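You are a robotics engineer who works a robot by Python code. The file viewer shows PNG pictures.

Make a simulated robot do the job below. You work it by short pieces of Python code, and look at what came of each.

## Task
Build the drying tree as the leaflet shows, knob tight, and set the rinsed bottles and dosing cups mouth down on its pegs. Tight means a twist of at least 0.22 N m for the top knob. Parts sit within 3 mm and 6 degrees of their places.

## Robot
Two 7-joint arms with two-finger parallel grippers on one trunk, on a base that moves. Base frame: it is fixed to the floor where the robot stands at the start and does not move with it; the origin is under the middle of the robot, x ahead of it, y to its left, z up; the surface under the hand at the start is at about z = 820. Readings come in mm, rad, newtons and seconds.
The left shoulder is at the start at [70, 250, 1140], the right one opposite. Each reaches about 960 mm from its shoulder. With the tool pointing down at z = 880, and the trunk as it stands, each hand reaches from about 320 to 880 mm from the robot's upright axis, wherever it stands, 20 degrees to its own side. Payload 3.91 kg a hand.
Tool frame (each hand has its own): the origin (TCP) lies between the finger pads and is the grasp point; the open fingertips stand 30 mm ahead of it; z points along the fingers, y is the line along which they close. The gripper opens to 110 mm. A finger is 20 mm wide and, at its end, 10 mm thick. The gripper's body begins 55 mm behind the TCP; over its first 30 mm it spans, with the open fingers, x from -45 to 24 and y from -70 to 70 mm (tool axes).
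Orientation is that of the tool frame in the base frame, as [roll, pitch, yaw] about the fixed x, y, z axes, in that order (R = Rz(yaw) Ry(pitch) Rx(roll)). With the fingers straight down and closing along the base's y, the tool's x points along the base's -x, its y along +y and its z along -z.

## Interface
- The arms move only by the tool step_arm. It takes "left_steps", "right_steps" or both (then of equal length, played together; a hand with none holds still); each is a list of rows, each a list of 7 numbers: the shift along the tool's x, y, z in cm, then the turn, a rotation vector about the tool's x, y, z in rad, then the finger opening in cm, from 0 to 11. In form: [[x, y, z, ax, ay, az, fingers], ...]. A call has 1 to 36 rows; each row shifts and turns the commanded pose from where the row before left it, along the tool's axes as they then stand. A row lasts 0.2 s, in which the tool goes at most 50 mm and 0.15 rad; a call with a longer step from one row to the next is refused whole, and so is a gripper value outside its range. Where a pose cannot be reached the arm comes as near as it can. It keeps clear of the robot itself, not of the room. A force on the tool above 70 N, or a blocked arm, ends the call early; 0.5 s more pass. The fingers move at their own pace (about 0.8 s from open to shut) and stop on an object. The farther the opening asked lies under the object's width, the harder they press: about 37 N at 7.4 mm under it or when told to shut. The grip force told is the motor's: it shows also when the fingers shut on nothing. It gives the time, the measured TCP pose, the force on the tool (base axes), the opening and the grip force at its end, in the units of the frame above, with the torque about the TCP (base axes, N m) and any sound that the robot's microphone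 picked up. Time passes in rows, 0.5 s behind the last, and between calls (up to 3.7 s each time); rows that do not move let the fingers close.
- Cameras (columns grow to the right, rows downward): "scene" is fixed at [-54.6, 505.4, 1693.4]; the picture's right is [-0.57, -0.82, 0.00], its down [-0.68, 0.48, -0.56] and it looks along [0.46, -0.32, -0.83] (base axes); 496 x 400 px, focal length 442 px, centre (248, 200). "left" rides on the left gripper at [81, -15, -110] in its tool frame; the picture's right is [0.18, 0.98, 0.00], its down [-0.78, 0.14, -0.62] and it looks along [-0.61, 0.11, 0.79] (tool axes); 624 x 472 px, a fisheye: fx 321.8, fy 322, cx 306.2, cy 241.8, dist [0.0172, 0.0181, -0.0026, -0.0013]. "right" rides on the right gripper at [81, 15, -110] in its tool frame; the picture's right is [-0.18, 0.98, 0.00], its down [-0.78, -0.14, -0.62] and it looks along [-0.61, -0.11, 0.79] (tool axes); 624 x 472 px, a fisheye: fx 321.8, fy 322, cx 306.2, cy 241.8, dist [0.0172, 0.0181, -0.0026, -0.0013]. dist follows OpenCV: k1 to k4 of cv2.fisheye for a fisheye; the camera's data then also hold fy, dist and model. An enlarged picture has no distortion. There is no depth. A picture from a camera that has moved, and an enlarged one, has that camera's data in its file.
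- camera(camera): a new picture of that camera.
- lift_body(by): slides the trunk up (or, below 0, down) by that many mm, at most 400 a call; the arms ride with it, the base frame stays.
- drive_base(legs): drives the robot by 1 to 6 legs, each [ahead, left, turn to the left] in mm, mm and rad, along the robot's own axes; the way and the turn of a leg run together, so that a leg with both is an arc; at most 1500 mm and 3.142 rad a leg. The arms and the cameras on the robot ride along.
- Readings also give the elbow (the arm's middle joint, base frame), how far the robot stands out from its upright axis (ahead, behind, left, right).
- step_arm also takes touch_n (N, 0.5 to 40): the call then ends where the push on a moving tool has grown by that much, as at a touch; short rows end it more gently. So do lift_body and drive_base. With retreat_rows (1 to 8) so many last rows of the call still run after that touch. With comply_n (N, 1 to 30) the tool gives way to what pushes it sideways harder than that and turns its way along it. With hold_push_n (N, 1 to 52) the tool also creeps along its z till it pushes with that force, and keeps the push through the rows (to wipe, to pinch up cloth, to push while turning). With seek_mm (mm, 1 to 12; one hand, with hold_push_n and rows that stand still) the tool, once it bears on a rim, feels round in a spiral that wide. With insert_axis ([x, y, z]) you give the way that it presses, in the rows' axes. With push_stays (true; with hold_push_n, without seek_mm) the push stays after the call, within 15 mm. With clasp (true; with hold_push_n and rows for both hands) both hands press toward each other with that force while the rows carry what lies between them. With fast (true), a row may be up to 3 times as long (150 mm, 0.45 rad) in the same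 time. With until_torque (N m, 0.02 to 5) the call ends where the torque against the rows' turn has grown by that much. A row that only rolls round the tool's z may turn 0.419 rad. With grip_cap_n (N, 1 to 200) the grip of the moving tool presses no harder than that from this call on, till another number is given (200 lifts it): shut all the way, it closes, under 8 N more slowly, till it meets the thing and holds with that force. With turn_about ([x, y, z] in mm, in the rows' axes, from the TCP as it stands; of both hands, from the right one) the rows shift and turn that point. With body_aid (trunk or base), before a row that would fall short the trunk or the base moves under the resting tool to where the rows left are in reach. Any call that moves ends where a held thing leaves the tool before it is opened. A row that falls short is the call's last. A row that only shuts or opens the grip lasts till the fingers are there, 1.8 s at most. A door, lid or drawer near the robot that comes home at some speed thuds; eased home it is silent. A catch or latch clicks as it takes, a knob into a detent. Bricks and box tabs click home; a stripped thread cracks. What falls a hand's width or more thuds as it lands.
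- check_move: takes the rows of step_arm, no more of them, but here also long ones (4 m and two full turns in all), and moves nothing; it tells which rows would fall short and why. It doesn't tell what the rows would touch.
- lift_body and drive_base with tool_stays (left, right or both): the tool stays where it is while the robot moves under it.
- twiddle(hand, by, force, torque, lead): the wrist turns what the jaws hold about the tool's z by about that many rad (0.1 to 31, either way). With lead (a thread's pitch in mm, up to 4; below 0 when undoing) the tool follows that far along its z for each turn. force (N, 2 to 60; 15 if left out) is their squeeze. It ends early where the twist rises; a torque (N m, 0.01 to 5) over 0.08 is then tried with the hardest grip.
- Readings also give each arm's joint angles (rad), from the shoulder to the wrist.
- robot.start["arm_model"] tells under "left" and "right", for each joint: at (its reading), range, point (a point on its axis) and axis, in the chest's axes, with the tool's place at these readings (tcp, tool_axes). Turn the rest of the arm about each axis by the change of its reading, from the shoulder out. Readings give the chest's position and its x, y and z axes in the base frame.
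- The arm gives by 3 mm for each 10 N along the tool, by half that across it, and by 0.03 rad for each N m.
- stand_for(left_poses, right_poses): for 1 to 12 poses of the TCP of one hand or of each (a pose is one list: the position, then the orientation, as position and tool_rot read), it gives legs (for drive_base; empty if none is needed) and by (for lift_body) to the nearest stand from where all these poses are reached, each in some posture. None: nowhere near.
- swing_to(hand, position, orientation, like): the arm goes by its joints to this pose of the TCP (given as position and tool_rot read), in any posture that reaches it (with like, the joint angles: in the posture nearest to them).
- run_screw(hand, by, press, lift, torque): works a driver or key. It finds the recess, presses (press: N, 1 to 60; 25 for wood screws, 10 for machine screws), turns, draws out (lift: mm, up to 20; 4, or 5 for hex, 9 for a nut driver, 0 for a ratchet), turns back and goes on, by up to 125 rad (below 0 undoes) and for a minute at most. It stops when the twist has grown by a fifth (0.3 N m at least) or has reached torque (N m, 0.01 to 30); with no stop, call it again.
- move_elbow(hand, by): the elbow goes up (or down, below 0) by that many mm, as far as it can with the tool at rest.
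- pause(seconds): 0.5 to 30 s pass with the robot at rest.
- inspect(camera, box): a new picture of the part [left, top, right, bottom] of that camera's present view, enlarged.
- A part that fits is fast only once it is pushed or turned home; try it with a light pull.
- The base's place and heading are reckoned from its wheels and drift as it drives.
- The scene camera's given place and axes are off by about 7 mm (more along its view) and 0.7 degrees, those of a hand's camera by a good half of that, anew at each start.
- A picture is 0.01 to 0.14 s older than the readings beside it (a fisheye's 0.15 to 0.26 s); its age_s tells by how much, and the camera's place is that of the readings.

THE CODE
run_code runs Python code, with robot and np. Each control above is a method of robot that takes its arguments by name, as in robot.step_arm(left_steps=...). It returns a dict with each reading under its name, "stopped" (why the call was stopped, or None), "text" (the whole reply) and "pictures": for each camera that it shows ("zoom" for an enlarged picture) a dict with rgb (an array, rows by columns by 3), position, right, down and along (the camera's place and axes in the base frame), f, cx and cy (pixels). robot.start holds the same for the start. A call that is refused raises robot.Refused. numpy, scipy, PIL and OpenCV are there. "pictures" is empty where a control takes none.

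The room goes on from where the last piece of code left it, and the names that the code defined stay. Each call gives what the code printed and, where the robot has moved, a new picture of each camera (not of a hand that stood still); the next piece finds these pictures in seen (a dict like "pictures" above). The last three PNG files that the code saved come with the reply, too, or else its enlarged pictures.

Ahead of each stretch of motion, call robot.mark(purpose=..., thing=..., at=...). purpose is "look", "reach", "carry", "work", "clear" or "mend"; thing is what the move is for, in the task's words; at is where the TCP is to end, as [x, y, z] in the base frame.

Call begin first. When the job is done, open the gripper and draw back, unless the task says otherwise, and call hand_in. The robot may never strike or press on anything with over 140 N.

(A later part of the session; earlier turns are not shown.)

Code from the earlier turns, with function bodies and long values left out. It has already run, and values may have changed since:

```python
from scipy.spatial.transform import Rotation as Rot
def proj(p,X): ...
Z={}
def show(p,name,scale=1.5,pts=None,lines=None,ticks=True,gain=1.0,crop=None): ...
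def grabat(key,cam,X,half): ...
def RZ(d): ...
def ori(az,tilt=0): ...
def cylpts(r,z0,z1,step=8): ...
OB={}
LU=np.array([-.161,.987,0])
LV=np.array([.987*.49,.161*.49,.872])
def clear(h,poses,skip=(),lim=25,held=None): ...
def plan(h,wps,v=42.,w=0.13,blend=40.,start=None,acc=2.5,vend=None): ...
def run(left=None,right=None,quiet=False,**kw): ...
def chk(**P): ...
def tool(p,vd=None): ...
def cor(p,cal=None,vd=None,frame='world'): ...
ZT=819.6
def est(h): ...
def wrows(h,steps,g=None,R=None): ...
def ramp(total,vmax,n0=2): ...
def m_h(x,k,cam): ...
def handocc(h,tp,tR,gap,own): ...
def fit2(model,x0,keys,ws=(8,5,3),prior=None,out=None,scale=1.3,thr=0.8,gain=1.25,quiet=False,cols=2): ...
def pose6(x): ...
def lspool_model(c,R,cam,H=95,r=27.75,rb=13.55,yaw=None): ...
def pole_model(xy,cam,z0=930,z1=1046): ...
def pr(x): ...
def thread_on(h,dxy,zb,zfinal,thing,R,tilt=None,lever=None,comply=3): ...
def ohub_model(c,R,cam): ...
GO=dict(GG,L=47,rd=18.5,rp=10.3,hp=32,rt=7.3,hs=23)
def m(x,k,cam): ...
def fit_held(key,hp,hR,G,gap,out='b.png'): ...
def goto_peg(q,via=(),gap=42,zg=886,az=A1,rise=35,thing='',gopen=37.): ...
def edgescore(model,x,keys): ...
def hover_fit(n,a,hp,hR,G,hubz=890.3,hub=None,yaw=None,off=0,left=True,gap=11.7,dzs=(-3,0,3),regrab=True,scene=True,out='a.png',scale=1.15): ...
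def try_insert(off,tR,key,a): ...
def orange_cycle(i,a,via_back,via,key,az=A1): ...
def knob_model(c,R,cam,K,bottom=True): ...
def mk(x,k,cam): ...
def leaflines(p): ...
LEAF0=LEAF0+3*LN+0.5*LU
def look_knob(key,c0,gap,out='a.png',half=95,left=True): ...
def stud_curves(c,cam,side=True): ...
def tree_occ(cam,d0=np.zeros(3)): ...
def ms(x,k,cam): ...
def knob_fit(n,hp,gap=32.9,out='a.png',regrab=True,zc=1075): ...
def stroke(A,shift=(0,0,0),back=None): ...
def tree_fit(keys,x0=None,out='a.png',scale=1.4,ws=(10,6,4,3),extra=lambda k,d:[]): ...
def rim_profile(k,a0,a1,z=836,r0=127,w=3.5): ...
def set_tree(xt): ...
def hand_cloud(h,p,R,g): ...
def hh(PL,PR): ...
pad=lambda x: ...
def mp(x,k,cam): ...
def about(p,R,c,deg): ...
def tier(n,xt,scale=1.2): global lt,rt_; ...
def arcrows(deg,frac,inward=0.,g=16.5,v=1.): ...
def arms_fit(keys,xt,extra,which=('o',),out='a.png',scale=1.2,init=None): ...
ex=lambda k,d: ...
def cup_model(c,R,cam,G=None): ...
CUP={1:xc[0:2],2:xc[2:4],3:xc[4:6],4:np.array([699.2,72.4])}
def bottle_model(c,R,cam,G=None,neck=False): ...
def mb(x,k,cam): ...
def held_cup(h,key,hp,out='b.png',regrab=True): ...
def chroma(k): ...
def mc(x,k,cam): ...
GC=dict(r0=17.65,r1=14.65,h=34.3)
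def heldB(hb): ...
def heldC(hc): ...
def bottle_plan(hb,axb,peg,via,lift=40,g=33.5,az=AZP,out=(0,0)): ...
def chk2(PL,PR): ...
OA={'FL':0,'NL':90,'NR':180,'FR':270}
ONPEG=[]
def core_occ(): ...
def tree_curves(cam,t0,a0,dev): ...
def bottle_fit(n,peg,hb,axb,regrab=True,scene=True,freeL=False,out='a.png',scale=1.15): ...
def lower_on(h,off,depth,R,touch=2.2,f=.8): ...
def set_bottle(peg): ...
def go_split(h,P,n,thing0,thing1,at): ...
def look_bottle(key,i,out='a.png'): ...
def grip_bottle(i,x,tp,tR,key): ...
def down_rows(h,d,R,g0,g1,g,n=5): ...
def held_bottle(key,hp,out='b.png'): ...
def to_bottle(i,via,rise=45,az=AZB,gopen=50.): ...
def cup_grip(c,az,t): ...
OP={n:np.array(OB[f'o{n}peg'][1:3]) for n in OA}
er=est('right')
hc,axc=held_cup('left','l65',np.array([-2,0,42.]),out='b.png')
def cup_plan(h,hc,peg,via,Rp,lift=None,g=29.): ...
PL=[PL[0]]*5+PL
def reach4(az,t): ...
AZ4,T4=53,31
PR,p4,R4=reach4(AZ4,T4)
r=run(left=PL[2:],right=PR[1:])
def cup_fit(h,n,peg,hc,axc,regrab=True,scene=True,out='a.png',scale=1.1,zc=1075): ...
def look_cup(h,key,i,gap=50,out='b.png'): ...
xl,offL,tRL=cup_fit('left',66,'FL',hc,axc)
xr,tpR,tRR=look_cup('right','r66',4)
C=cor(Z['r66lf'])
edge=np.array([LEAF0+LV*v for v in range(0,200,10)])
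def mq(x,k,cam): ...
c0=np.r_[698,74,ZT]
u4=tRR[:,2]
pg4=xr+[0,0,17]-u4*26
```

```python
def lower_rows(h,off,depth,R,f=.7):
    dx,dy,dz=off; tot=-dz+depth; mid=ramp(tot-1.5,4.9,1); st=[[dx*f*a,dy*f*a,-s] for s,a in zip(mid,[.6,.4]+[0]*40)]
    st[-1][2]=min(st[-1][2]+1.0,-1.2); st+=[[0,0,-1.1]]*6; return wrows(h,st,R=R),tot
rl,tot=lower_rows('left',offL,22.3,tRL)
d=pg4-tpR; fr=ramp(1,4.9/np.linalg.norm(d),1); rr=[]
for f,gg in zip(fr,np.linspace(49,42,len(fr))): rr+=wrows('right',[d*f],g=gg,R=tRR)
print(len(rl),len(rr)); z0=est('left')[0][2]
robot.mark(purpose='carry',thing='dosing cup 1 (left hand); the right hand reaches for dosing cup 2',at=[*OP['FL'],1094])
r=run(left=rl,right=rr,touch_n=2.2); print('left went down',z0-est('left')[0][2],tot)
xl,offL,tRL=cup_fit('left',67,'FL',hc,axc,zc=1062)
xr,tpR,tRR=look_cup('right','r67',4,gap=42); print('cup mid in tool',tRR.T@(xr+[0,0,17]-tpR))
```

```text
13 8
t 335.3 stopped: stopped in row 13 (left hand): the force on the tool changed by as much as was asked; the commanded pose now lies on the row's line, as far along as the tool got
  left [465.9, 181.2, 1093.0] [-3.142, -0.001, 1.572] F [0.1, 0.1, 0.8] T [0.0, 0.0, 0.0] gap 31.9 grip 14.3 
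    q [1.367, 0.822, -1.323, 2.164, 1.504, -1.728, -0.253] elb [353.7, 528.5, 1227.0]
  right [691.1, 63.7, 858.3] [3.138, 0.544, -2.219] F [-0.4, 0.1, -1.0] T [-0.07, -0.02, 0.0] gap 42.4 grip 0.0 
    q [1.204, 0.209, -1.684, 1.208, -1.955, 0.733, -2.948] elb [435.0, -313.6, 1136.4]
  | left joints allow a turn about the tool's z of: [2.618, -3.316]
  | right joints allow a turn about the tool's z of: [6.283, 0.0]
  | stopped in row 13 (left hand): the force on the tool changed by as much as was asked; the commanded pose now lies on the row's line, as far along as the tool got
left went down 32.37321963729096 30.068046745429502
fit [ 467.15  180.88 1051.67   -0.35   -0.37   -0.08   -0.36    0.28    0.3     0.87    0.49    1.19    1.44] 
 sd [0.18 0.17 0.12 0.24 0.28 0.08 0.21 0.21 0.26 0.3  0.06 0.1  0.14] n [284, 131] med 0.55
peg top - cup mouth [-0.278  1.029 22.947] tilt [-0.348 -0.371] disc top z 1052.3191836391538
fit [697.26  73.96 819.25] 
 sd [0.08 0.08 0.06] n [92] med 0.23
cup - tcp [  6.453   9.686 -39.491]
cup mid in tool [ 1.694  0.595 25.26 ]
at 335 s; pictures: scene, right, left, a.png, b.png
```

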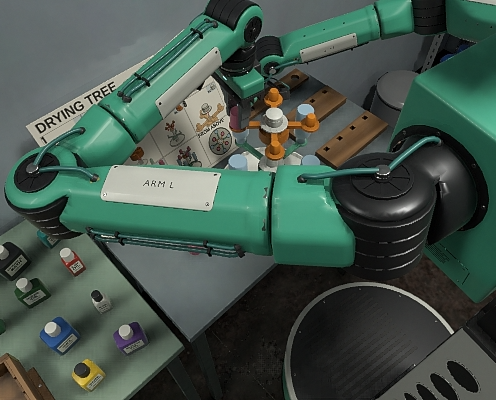

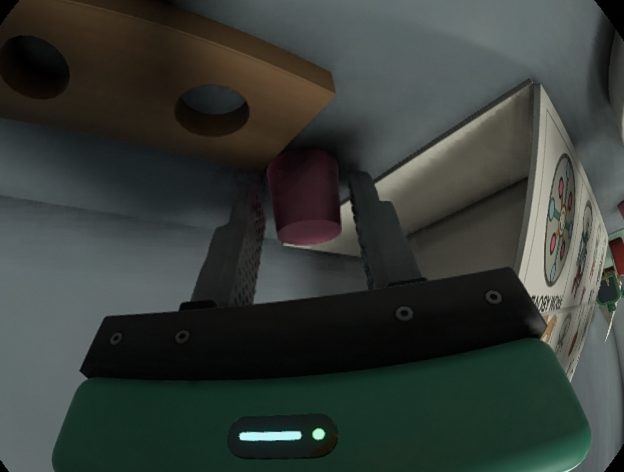

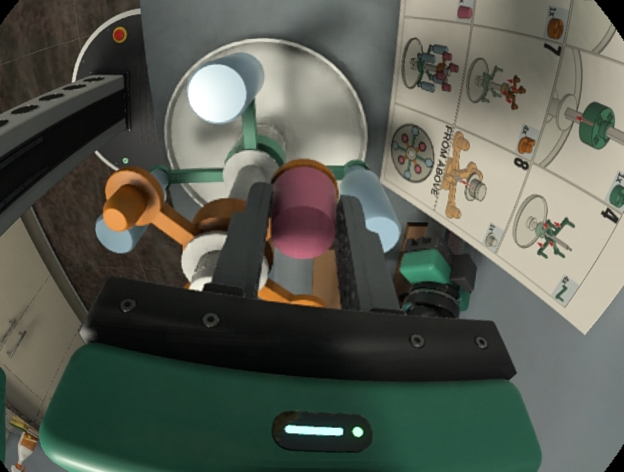

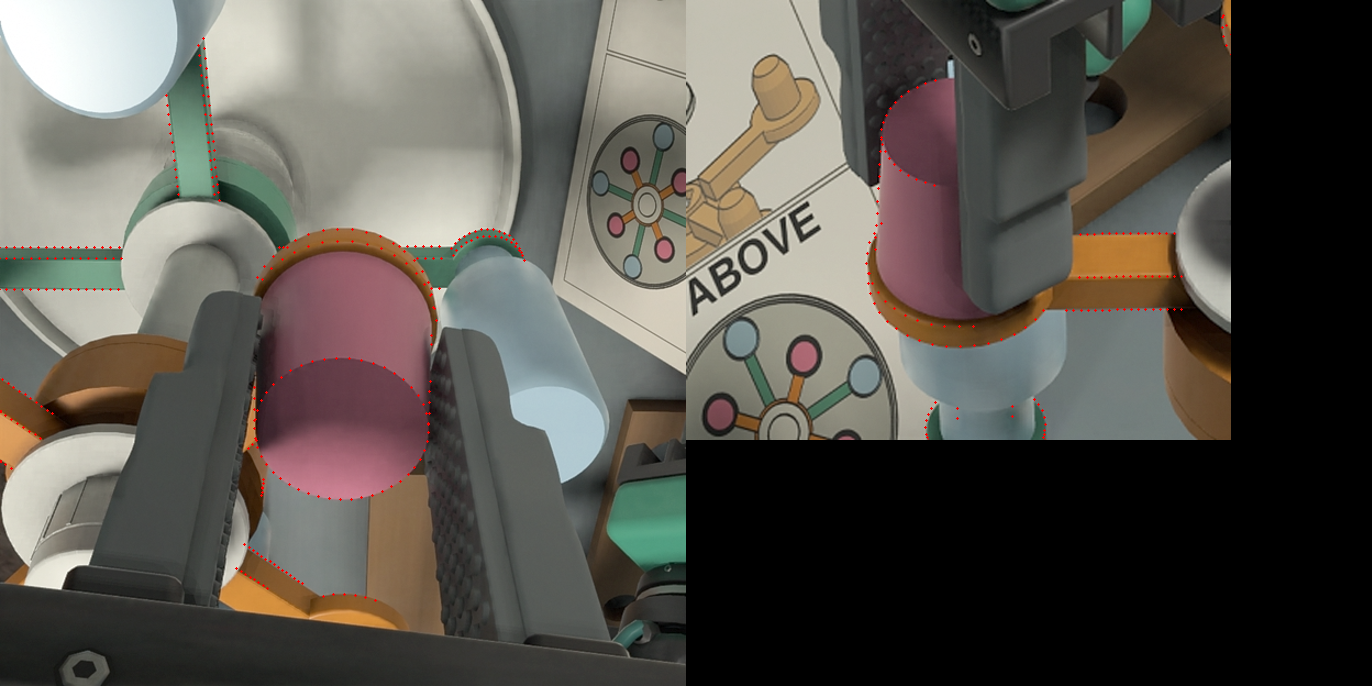

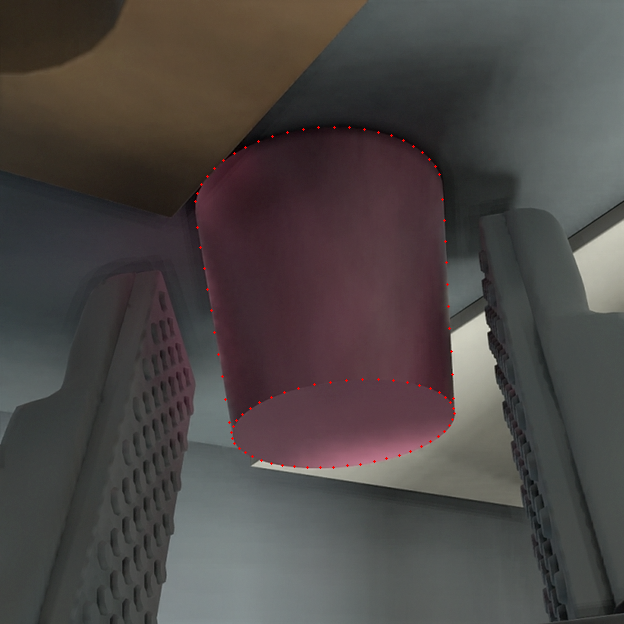

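```python
robot.mark(purpose='reach',thing='dosing cup 2 (right hand); the left lets go of dosing cup 1',at=tpR.tolist())
r=run(left=[[0,0,0,0,0,0,4.4]],right=[[0,0,0,0,0,0,2.9]])
def held_cup2(h,key,c0,out='b.png'):
    est(h); grabat(key,h,c0+[0,0,18],85); tp,tR=tool(Z[key]); k2=chroma(key)
    def m(x,k,cam):
        c,R=pose6([*x[:5],0]); o,oc=cup_model(c,R,cam); return o,oc+handocc(h,tp,tR,33,True),np.zeros(3)
    pri=lambda x:np.r_[(x[:3]-c0)/2,x[3:]/2.]
    cand=[fit2(m,np.r_[c0+tR@d,0,0],[k],ws=(14,8,4,3),prior=pri,thr=.5,quiet=True) for d in([0,0,0],[-1.5,0,0],[1.5,0,0],[0,0,-1.5],[0,0,1.5]) for k in(key,k2)]
    x=fit2(m,max(cand,key=lambda x:edgescore(m,x,[key,k2])),[key,k2],ws=(3,),prior=pri,thr=.5,out=out,scale=.9)
    c,R=pose6([*x[:5],0]); q=tR.T@(c-tp); ax=tR.T@-R[:,2]; print('cup in hand',q,'axis',ax,'tilt',x[3:]); return q,ax
hcR,axR=held_cup2('right','r68',xr)
def set_cup(peg):
    OB['C'+peg]=('cyl',*OP[peg],17.6,1052,1087); ONPEG.append(('c',np.r_[OP[peg],0],np.eye(3),15.5,1052,1086))
set_cup('FL'); OB.pop('c4')
def heldC2(hc,ax):
    P=cylpts(17.6,0,34,8); z=-ax/np.linalg.norm(ax); y=np.array([0,1.,0]); xx=np.cross(y,z); xx/=np.linalg.norm(xx); return P@np.array([xx,np.cross(z,xx),z])+hc
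def upright(R,ax):
    a=R@ax; w=np.cross(a,[0,0,-1.]); return Rot.from_rotvec(w).as_matrix()@R
Rp=upright(ori(40,T4),axR); er=est('right'); er=(er[0],er[1],29.)
pH=np.r_[OP['FR'],1082.5]-Rp@hcR
PR=plan('right',[(er[0]-er[1][:,2]*55+[-2,-6,14],ori(50,T4),29),([590,-5,1075],ori(44,T4),29),(pH+[40,-22,42],Rp,29),(pH+[4,-3,24],Rp,29),(pH+[0,0,5],Rp,29)],start=er,blend=[25,60,25,12],v=40)+[(pH+[0,0,2],Rp,29),(pH,Rp,29)]
print(len(PR),clear('right',PR[1:],held=heldC2(hcR,axR),lim=22))
def to_cup(i,via,az,rise=50):
    e=est('left'); P=plan('left',[(e[0]+[0,0,rise],e[1],e[2])]+[(p,ori(z),50) for p,z in via]+[(np.r_[CUP[i],950],ori(az),50),(np.r_[CUP[i],894],ori(az),50)],start=e,blend=[18]+[55]*len(via)+[28],v=42)+[(np.r_[CUP[i],892],ori(az),50)]
    print(len(P),clear('left',P[1:]+[(np.r_[CUP[i],862],ori(az),44)],lim=22)); return P
PL=to_cup(2,[([420,310,1125],-90)],-90); print(hh(PL,PR)); chk2(PL,PR)
```

```text
t 336.1 stopped: None
  left [466.4, 181.4, 1093.1] [-3.14, -0.001, 1.572] F [-0.7, 0.3, 0.1] T [0.02, 0.01, -0.04] gap 43.8 grip 0.1 
    q [1.365, 0.824, -1.323, 2.162, 1.506, -1.728, -0.255] elb [353.7, 528.5, 1227.0]
  right [690.7, 63.8, 859.1] [3.139, 0.542, -2.22] F [-0.3, 1.1, -0.4] T [-0.02, 0.01, -0.03] gap 32.1 grip 14.4 
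    q [1.206, 0.211, -1.684, 1.208, -1.953, 0.737, -2.948] elb [438.2, -315.6, 1139.7]
  | left_mean force: [0.06, 0.23, -0.01]
  | right_mean force: [0.17, -0.2, 0.09]
  | left joints allow a turn about the tool's z of: [2.618, -3.316]
  | right joints allow a turn about the tool's z of: [6.283, 0.0]
fit [698.62  72.92 820.55  -0.2   -0.29] 
 sd [0.06 0.07 0.05 0.08 0.08] n [85, 86] med 0.19
cup in hand [ 9.824 -0.015 39.623] axis [ 0.515 -0.01   0.857] tilt [-0.2   -0.289]
17 [(6.4, 'brack', 'held', 0), (7.4, 'table', 'held', 0), (10.3, 'oFRpeg', 'held', 15), (12.4, 'brack', 'finger', 0), (15.6, 'leaflet', 'body', 0), (15.6, 'table', 'finger', 0), (16.2, 'oFRpeg', 'finger', 15)]
15 [(4.0, 'CFL', 'finger', 0), (4.4, 'c2', 'finger', 14), (11.2, 'oFLpeg', 'finger', 0), (12.4, 'table', 'finger', 14), (18.2, 'oFLdisc', 'finger', 0), (19.1, 'oFLbar', 'finger', 0)]
[178. 180. 184. 206. 233. 259. 273. 275. 271. 259. 246. 231. 212. 201. 198. 198. 197.]
every row is in reach
at 336 s; pictures: scene, right, left, b.png
```

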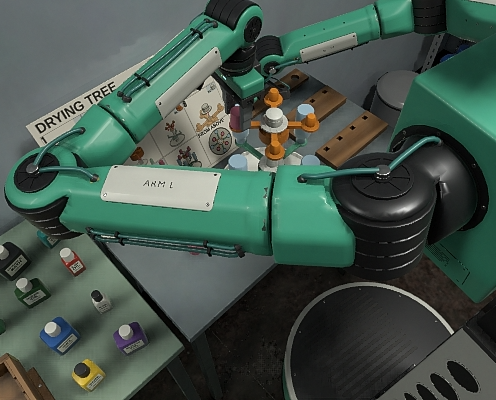

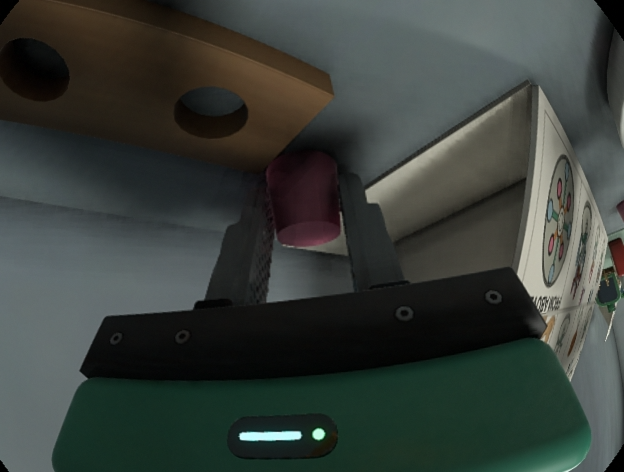

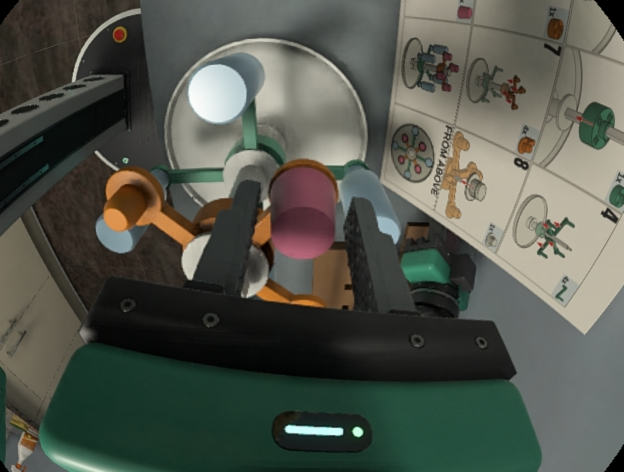

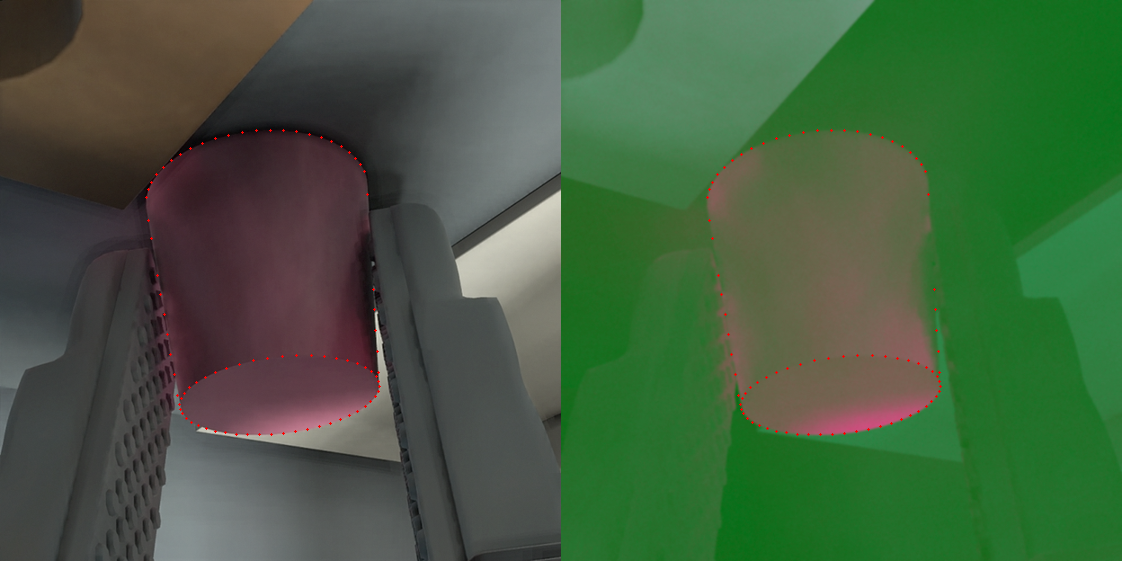

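```python
PR=plan('right',[(er[0]+[-1,-2,26],ori(52,T4),29),(er[0]+[-24,-36,75],ori(49,T4),29),([590,-5,1075],ori(44,T4),29),(pH+[40,-22,42],Rp,29),(pH+[4,-3,24],Rp,29),(pH+[0,0,5],Rp,29)],start=er,blend=[12,28,60,25,12],v=40)+[(pH+[0,0,2],Rp,29),(pH,Rp,29)]
c=clear('right',PR[1:],held=heldC2(hcR,axR),lim=22); print(len(PR),c); assert c[0][0]>5
PL=[PL[0],(PL[0][0]+[0,0,3],PL[0][1],PL[0][2])]+PL[1:]
assert chk2(PL,PR)
robot.mark(purpose='carry',thing='dosing cup 2 (right hand); the left hand reaches for dosing cup 3',at=(pH-[0,0,30]).tolist())
r=run(left=PL,right=PR)
xr,offR,tRR=cup_fit('right',69,'FR',hcR,axR)
xl,tpL,tRL=look_cup('left','l69',2)
```

```text
17 [(8.4, 'table', 'held', 0), (8.9, 'brack', 'held', 0), (10.3, 'oFRpeg', 'held', 15), (13.4, 'leaflet', 'body', 0), (15.4, 'brack', 'finger', 0), (16.2, 'oFRpeg', 'finger', 15), (16.6, 'table', 'finger', 0)]
every row is in reach
t 339.6 stopped: None
  left [395.0, 353.1, 892.7] [-3.142, -0.001, 1.572] F [0.1, 0.3, -0.2] T [0.02, -0.03, 0.02] gap 49.8 grip 0.0 
    q [0.96, 1.29, -1.499, 2.19, 1.117, -1.258, -0.602] elb [177.2, 625.5, 1207.3]
  right [471.9, 75.8, 1120.5] [3.135, 0.543, -2.443] F [0.6, -0.3, 0.1] T [0.0, 0.03, 0.0] gap 32.1 grip 14.4 
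    q [1.566, 0.316, -1.552, 2.112, -2.058, 1.342, -1.993] elb [455.2, -354.1, 1277.4]
  | left joints allow a turn about the tool's z of: [2.443, -3.665]
  | right joints allow a turn about the tool's z of: [5.585, -2.269]
fit [ 478.59   83.5  1084.     -0.22   -0.19   -0.27    0.18    0.1    -0.25    0.56   -1.96    0.66    2.57] 
 sd [0.09 0.07 0.08 0.14 0.15 0.08 0.15 0.16 0.17 0.18 0.09 0.08 0.1 ] n [265, 124] med 0.48
peg top - cup mouth [ 5.07  -1.004 -9.296] tilt [-0.224 -0.194] disc top z 1052.4093268256859
fit [395.69 351.62 818.59] 
 sd [0.03 0.09 0.17] n [92] med 0.17
cup - tcp [  0.885  -2.029 -74.39 ]
at 340 s; pictures: scene, right, left, a.png, b.png
```

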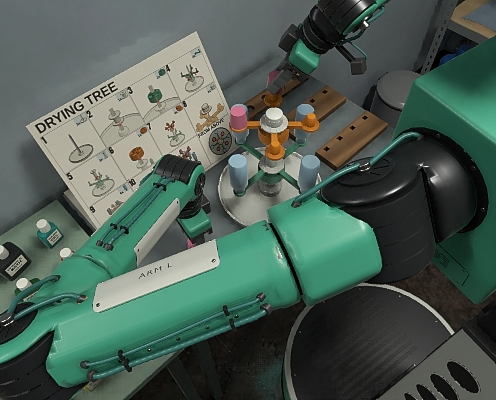

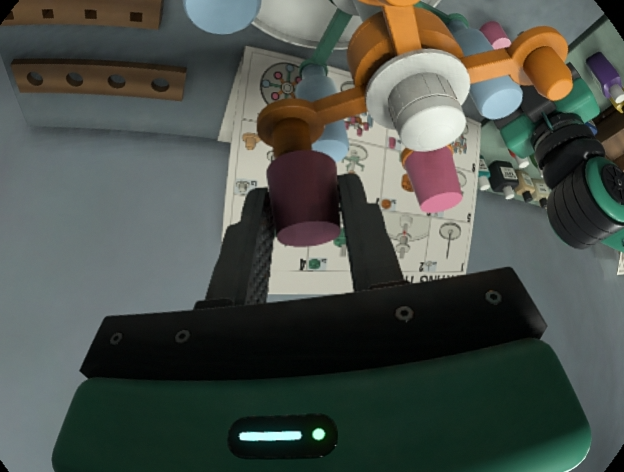

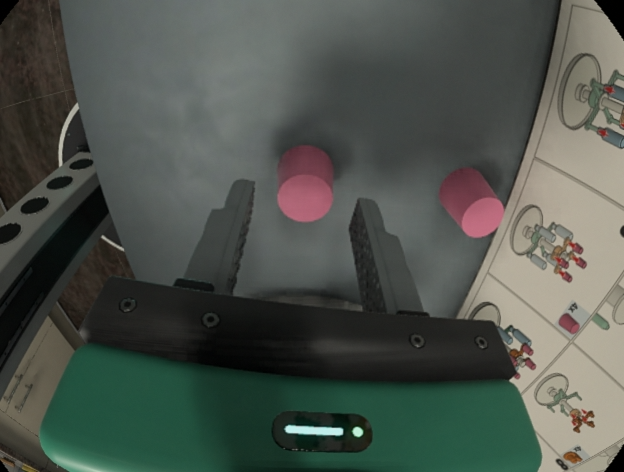

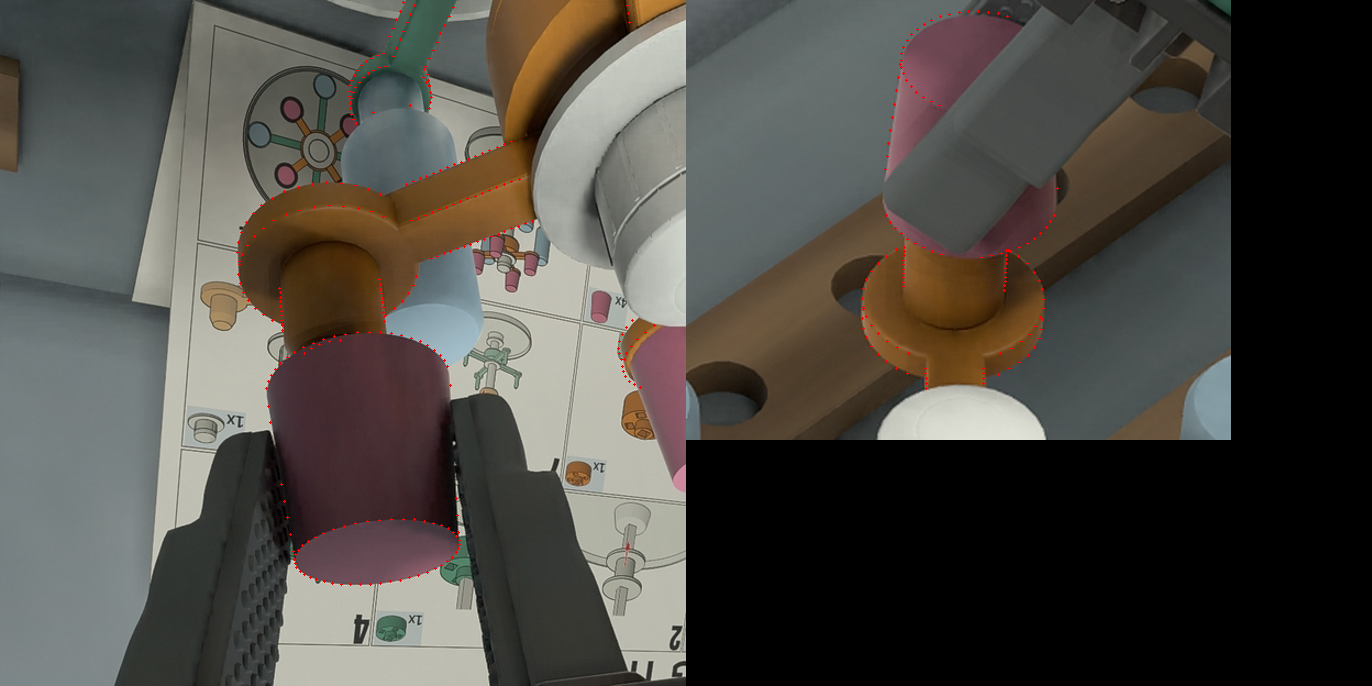

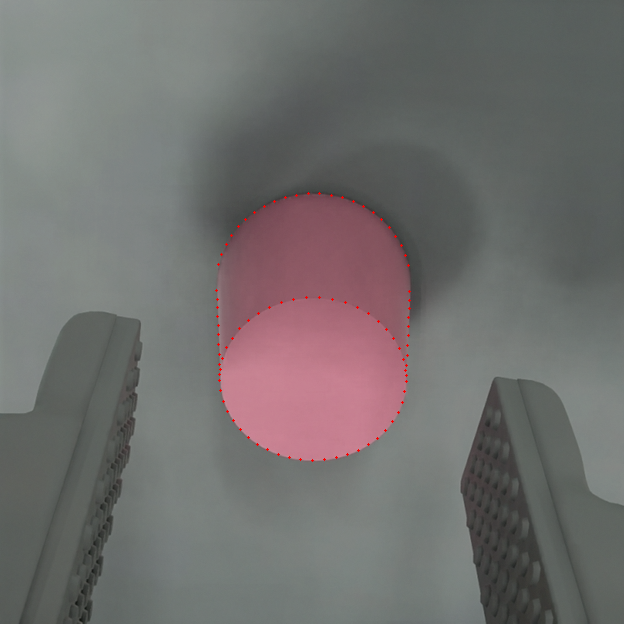

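```python
print(pH)
rr,tot=lower_rows('right',offR,22.3,tRR,f=.82)
def approach_rows(h,d,R):
    fr=ramp(1,4.9/np.linalg.norm(d),1); rows=[]
    for f,gg in zip(fr,np.linspace(49,42,len(fr))): rows+=wrows(h,[d*f],g=gg,R=R)
    return rows
d=xl+[0,0,43.5]-tpL; d[:2]*=.85; rl=approach_rows('left',d,tRL)
r=run(left=rl,right=rr,touch_n=2.2)
xr,offR,tRR=cup_fit('right',70,'FR',hcR,axR,zc=1062)
xl,tpL,tRL=look_cup('left','l70',2,gap=42); print('cup in tool',tRL.T@(xl-tpL))
```

```text
[ 474.7     74.539 1121.516]
t 342.4 stopped: stopped in row 12 (right hand): the force on the tool changed by as much as was asked; the commanded pose now lies on the row's line, as far along as the tool got
  left [395.5, 350.6, 861.3] [3.139, -0.003, 1.571] F [0.5, -0.2, -0.1] T [0.03, 0.0, -0.01] gap 41.9 grip 0.0 
    q [0.913, 1.253, -1.52, 2.14, 1.059, -1.211, -0.592] elb [186.4, 624.0, 1191.9]
  right [476.4, 73.6, 1089.9] [3.135, 0.543, -2.443] F [0.1, 0.2, 0.8] T [0.04, 0.02, -0.02] gap 32.1 grip 13.9 
    q [1.52, 0.323, -1.595, 2.101, -2.122, 1.309, -1.995] elb [456.4, -358.4, 1258.8]
  | left joints allow a turn about the tool's z of: [2.443, -3.665]
  | right joints allow a turn about the tool's z of: [5.76, -2.269]
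  | stopped in row 12 (right hand): the force on the tool changed by as much as was asked; the commanded pose now lies on the row's line, as far along as the tool got
fit [ 483.32   81.48 1053.09   -0.24   -0.18    0.32    0.27    0.14    0.2     1.15   -2.27   -1.13    1.01] 
 sd [0.09 0.08 0.08 0.13 0.15 0.09 0.18 0.15 0.22 0.2  0.09 0.09 0.09] n [234, 100] med 0.5
peg top - cup mouth [ 1.362  0.902 21.145] tilt [-0.237 -0.179] disc top z 1051.935474785505
fit [395.98 350.55 818.57] 
 sd [0.03 0.08 0.12] n [92] med 0.23
cup - tcp [  0.154  -0.898 -42.358]
cup in tool [-1.083  0.104 42.354]
at 342 s; pictures: scene, right, left, a.png, b.png
```

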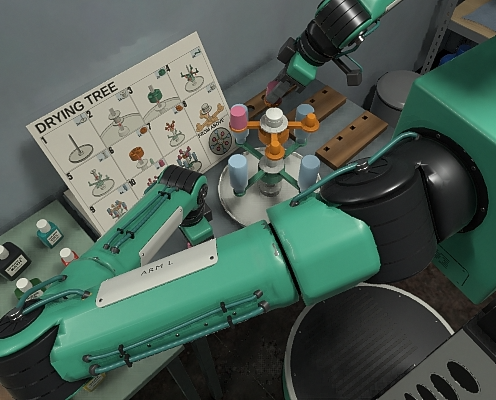

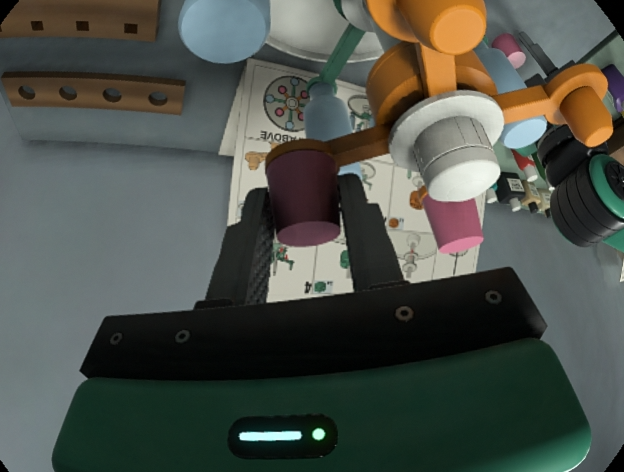

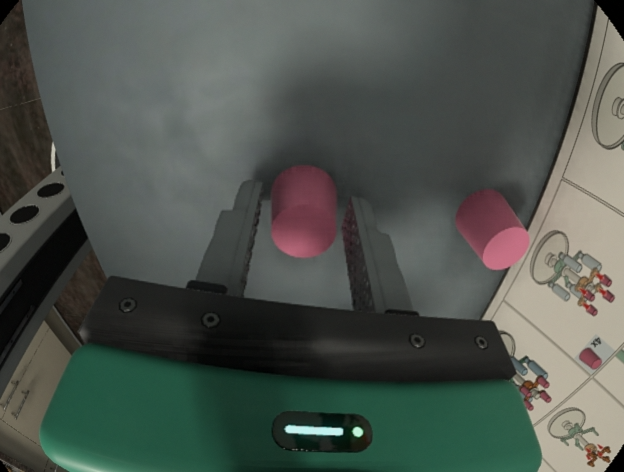

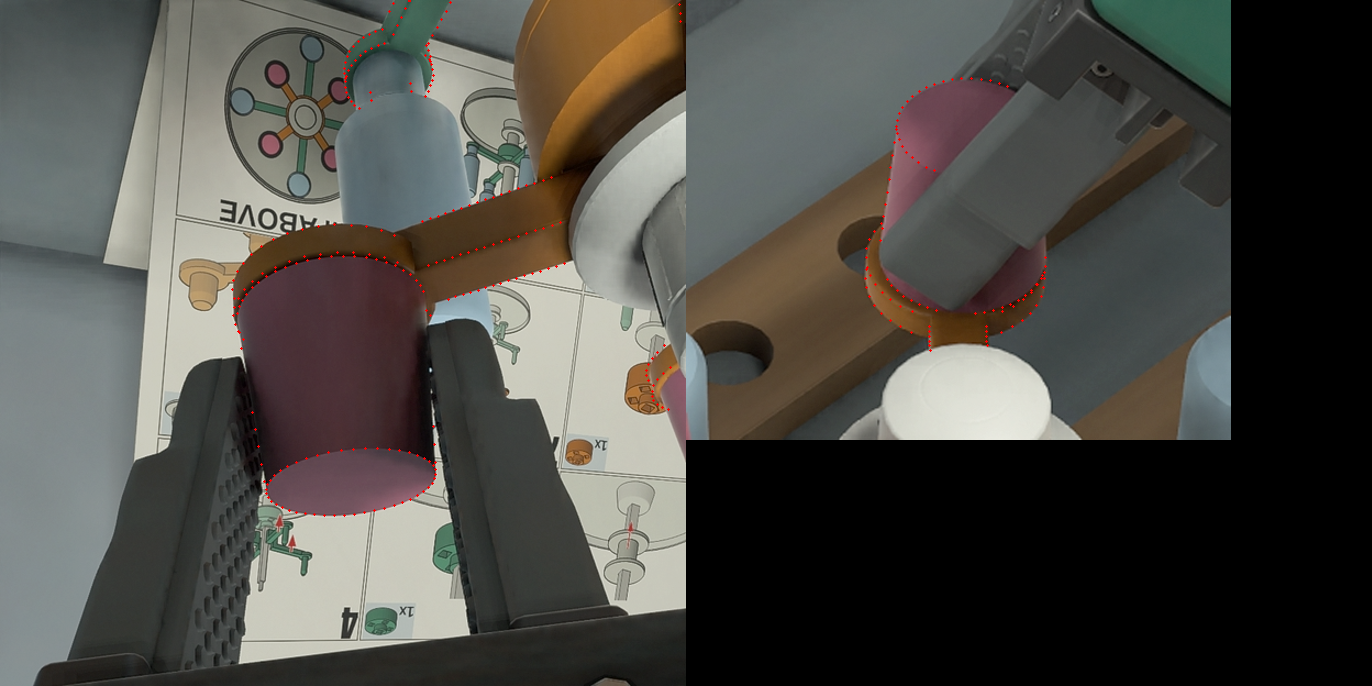

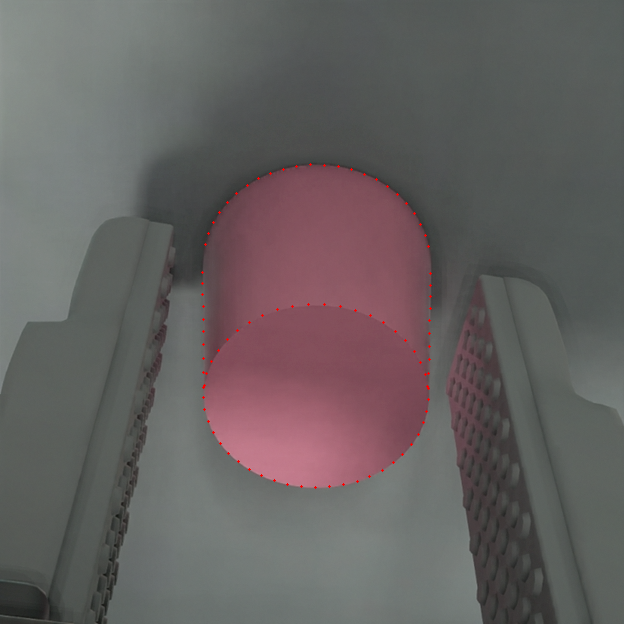

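```python
robot.mark(purpose='reach',thing='dosing cup 3 (left hand); the right lets go of dosing cup 2',at=tpL.tolist())
r=run(left=[[0,0,0,0,0,0,4.2],[0,0,0,0,0,0,4.2],[0,0,0,0,0,0,2.9]],right=wrows('right',[[.7,.7,-.3],[0,0,0]],R=tRR)+[[0,0,0,0,0,0,4.4]])
hc,axc=held_cup2('left','l71',xl); set_cup('FR'); OB.pop('c2')
er=est('right'); REST=np.array([470,-130,1140.])
PR=plan('right',[(er[0]-er[1][:,2]*42+[0,0,10],er[1],46),(REST,er[1],60)],start=er,blend=[18],v=34)
print(len(PR),clear('right',PR,lim=20))
PL=cup_plan('left',hc,'NR',[([372,290,1150],ori(-90))],upright(ori(-90),axc),lift=[0,0,90])
print(hh(PL,PR)); chk2(PL,PR)
for p in PL: print(p[0].round(0),end=' ')
est('right'); show(grabat('r71','right',np.r_[OP['FR'],1065],70),'a.png',1.2,gain=1.3)
```

```text
t 343.3 stopped: None
  left [395.9, 350.8, 861.3] [3.141, -0.001, 1.571] F [0.3, -0.3, 0.4] T [0.01, -0.02, 0.0] gap 32.0 grip 11.6 
    q [0.913, 1.253, -1.52, 2.138, 1.061, -1.211, -0.593] elb [186.4, 624.0, 1191.9]
  right [478.2, 75.0, 1088.5] [3.135, 0.542, -2.45] F [-0.3, 0.3, 0.1] T [0.0, -0.01, 0.0] gap 43.8 grip 0.2 
    q [1.518, 0.319, -1.597, 2.098, -2.126, 1.312, -1.988] elb [454.3, -354.7, 1257.8]
  | left_mean force: [0.27, -0.03, 0.06]
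  | right_mean force: [0.16, -0.19, 0.31]
  | left joints allow a turn about the tool's z of: [2.443, -3.665]
  | right joints allow a turn about the tool's z of: [5.76, -2.269]
fit [397.19 350.22 819.53   0.18  -0.06] 
 sd [0.04 0.06 0.1  0.08 0.08] n [82, 82] med 0.15
cup in hand [-1.03  0.1  42.16] axis [-0. -0.  1.] tilt [ 0.184 -0.061]
11 [(2.9, 'CFR', 'finger', 0), (6.8, 'oFRbar', 'finger', 0), (7.1, 'oFRdisc', 'finger', 0), (10.1, 'oFRpeg', 'finger', 0), (13.1, 'knobf', 'finger', 0), (16.6, 'knob', 'finger', 0), (18.2, 'ohub', 'finger', 0)]
19 [(9.6, 'table', 'held', 0), (11.8, 'oNRpeg', 'held', 17), (19.8, 'table', 'finger', 0), (20.0, 'oNRpeg', 'finger', 17)]
[193. 194. 197. 210. 236. 257. 278. 300. 323. 318. 288. 249. 211. 173. 137. 120. 118. 118. 118.]
every row is in reach
[397. 351. 862.] [397. 351. 869.] [397. 351. 893.] [397. 351. 929.] [395. 346. 967.] [ 390.  335. 1004.] [ 386.  324. 1041.] [ 381.  312. 1077.] [ 377.  300. 1114.] [ 374.  274. 1141.] [ 375.  237. 1151.] [ 377.  198. 1151.] [ 379.  159. 1152.] [ 381.  121. 1152.] [ 383.   84. 1152.] [ 384.   69. 1137.] [ 384.   66. 1130.] [ 384.   66. 1127.] [ 384.   66. 1125.]
at 343 s; pictures: scene, right, left, b.png, a.png
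```

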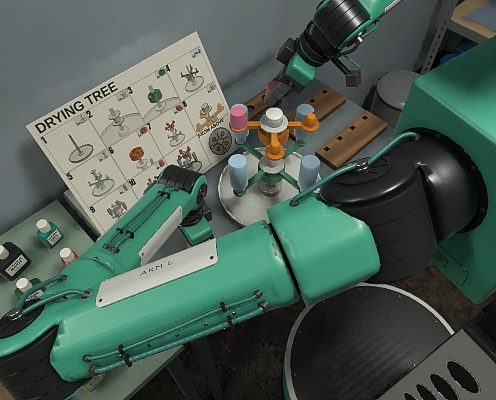

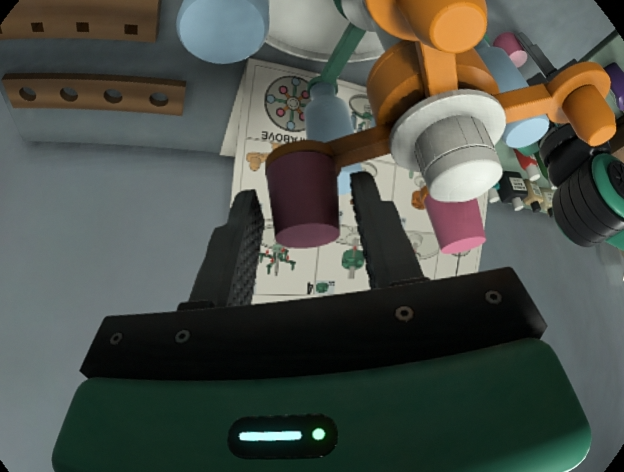

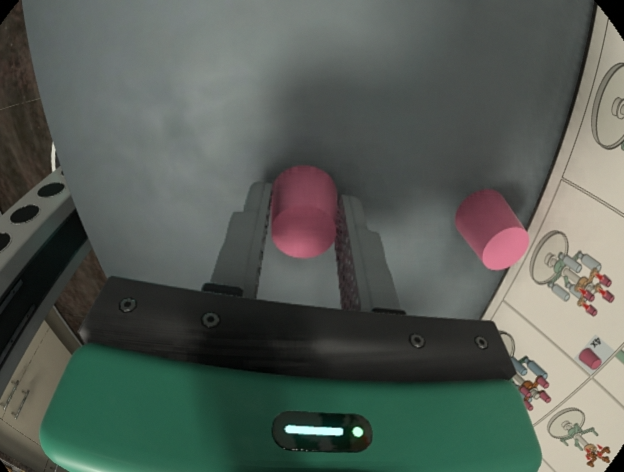

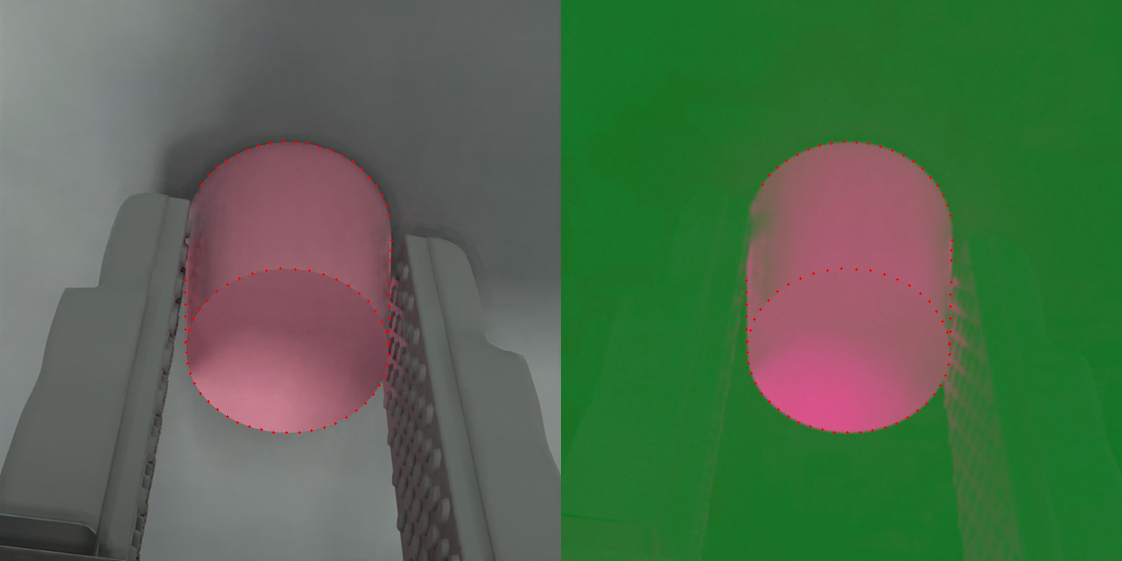

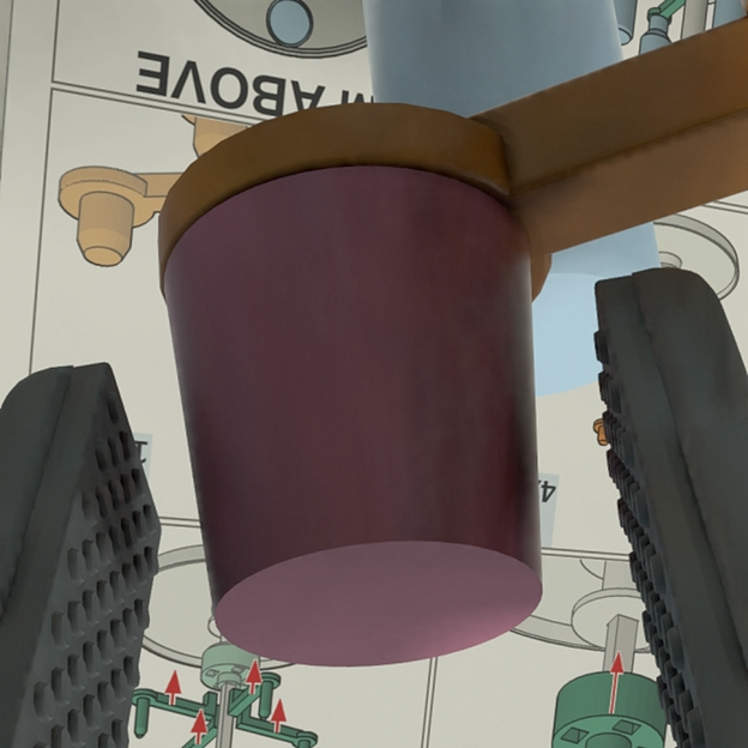

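```python
PR=[PR[0],(er[0]-er[1][:,2]*3,er[1],46.)]+PR[1:]
robot.mark(purpose='carry',thing='dosing cup 3',at=[*OP['NR'],1094])
r=run(left=PL,right=PR)
xl,offL,tRL=cup_fit('left',72,'NR',hc,axc)
est('right'); show(grabat('r72','right',np.r_[OP['NR'],1070],45),'b.png',1.2)
```

```text
t 347.9 stopped: None
  left [381.6, 66.0, 1123.6] [3.141, -0.001, 1.569] F [1.4, -0.5, 0.1] T [0.03, -0.03, -0.05] gap 31.9 grip 14.6 
    q [1.48, 0.515, -1.398, 2.281, 1.592, -1.723, 0.188] elb [429.2, 429.2, 1260.2]
  right [470.8, -131.0, 1136.6] [3.133, 0.547, -2.451] F [0.0, -0.1, 0.1] T [-0.02, 0.0, -0.02] gap 59.3 grip 0.0 
    q [1.56, 0.927, -1.517, 2.375, -1.929, 1.211, -2.323] elb [327.5, -557.2, 1287.2]
  | left joints allow a turn about the tool's z of: [3.142, -2.793]
  | right joints allow a turn about the tool's z of: [5.76, -0.698]
fit [ 382.17   65.29 1082.09   -0.08    0.43   -0.03    0.11   -0.08    0.69    0.77    0.21   -1.28   -1.17] 
 sd [0.12 0.1  0.15 0.13 0.17 0.06 0.13 0.17 0.16 0.2  0.09 0.07 0.15] n [234, 166] med 0.49
peg top - cup mouth [ 2.747 -0.547 -7.751] tilt [-0.078  0.432] disc top z 1052.0389136048939
at 348 s; pictures: scene, right, left, a.png, b.png
```

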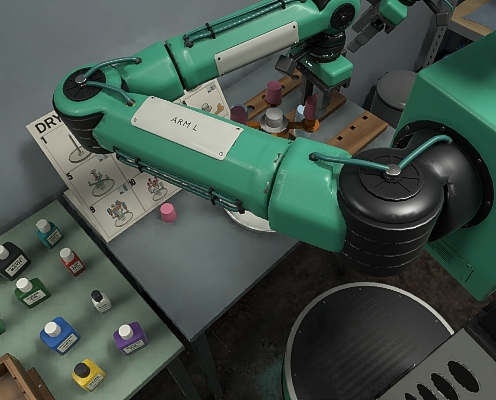

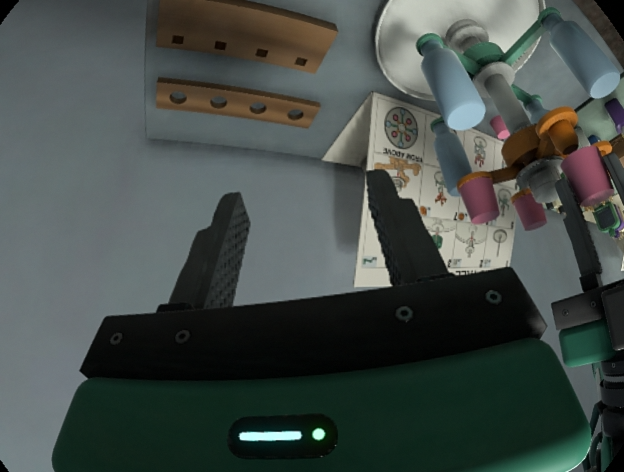

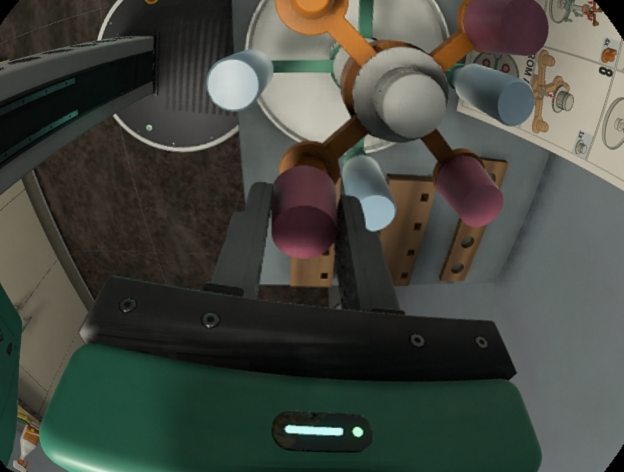

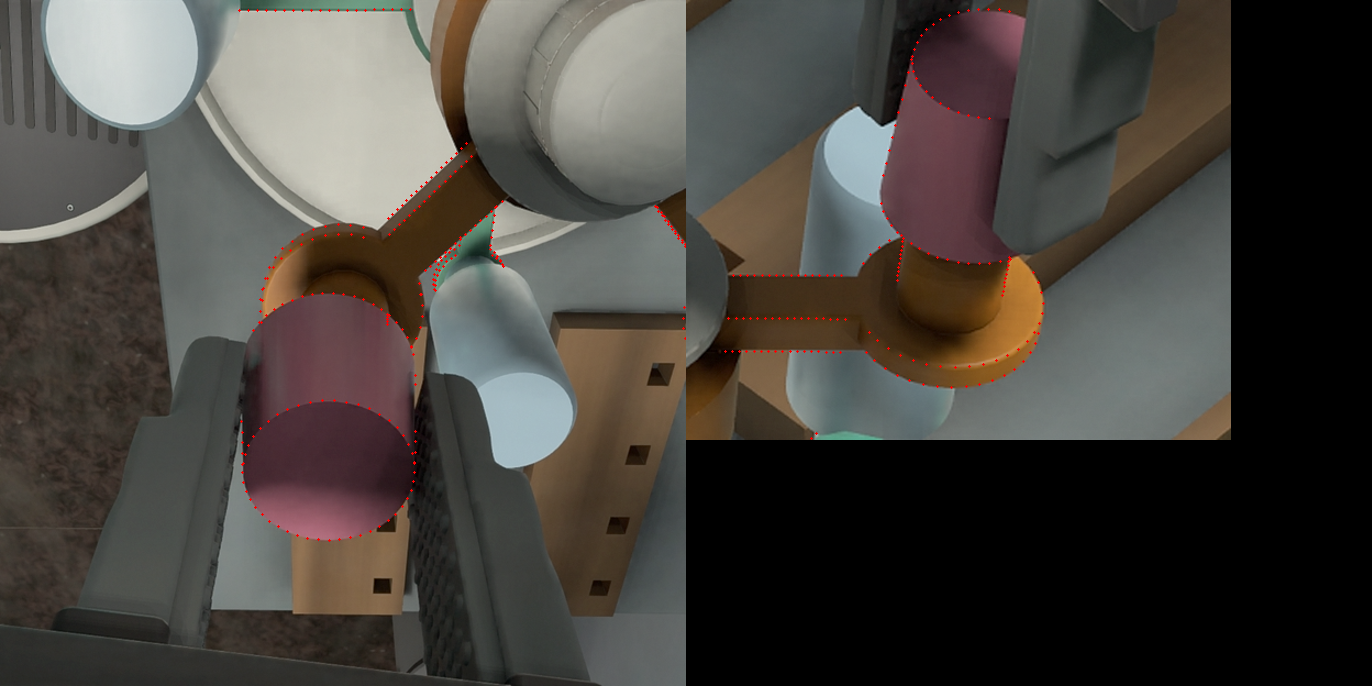

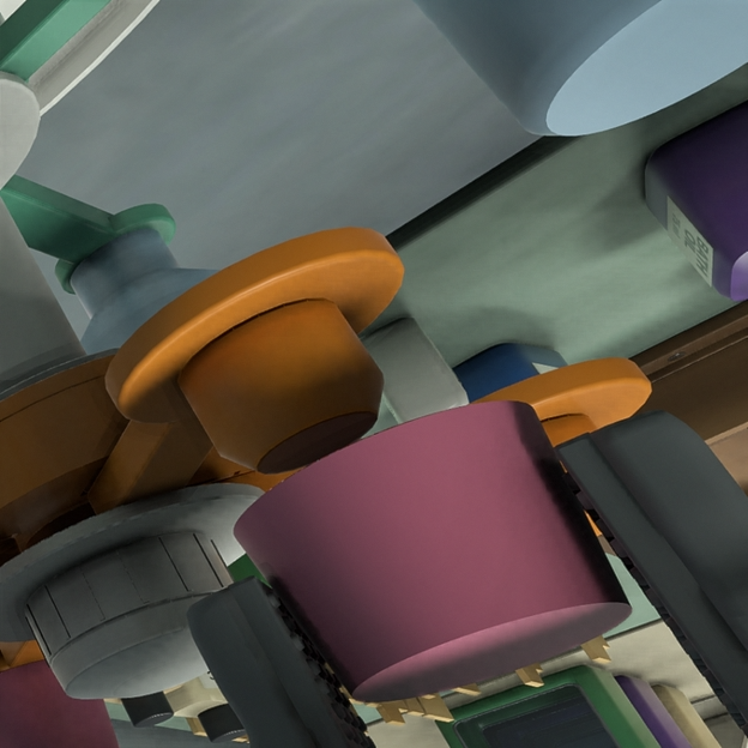

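```python
rl,tot=lower_rows('left',offL+[.25,.35,0],22.3,tRL,f=.85)
r=run(left=rl,touch_n=2.2)
xl,offL,tRL=cup_fit('left',73,'NR',hc,axc,zc=1062)
est('right'); show(grabat('r73','right',np.r_[OP['NR'],1065],40),'b.png',1.2)
```

```text
t 350.8 stopped: stopped in row 12 (left hand): the force on the tool changed by as much as was asked; the commanded pose now lies on the row's line, as far along as the tool got
  left [384.1, 67.6, 1093.2] [3.141, -0.003, 1.571] F [-0.5, 0.8, 0.3] T [0.0, -0.06, 0.01] gap 31.9 grip 13.7 
    q [1.429, 0.522, -1.445, 2.276, 1.51, -1.695, 0.173] elb [425.1, 431.0, 1243.2]
  | left joints allow a turn about the tool's z of: [3.142, -2.793]
  | stopped in row 12 (left hand): the force on the tool changed by as much as was asked; the commanded pose now lies on the row's line, as far along as the tool got
fit [ 384.44   66.47 1052.52    0.83    0.2     0.05    0.18   -0.13    0.14    0.47   -0.78    0.64    1.43] 
 sd [0.19 0.18 0.28 0.12 0.15 0.09 0.22 0.23 0.2  0.3  0.18 0.2  0.32] n [168, 148] med 0.31
peg top - cup mouth [ 0.192 -1.431 22.037] tilt [0.831 0.196] disc top z 1052.2590224868854
at 351 s; pictures: scene, left, a.png, b.png
```

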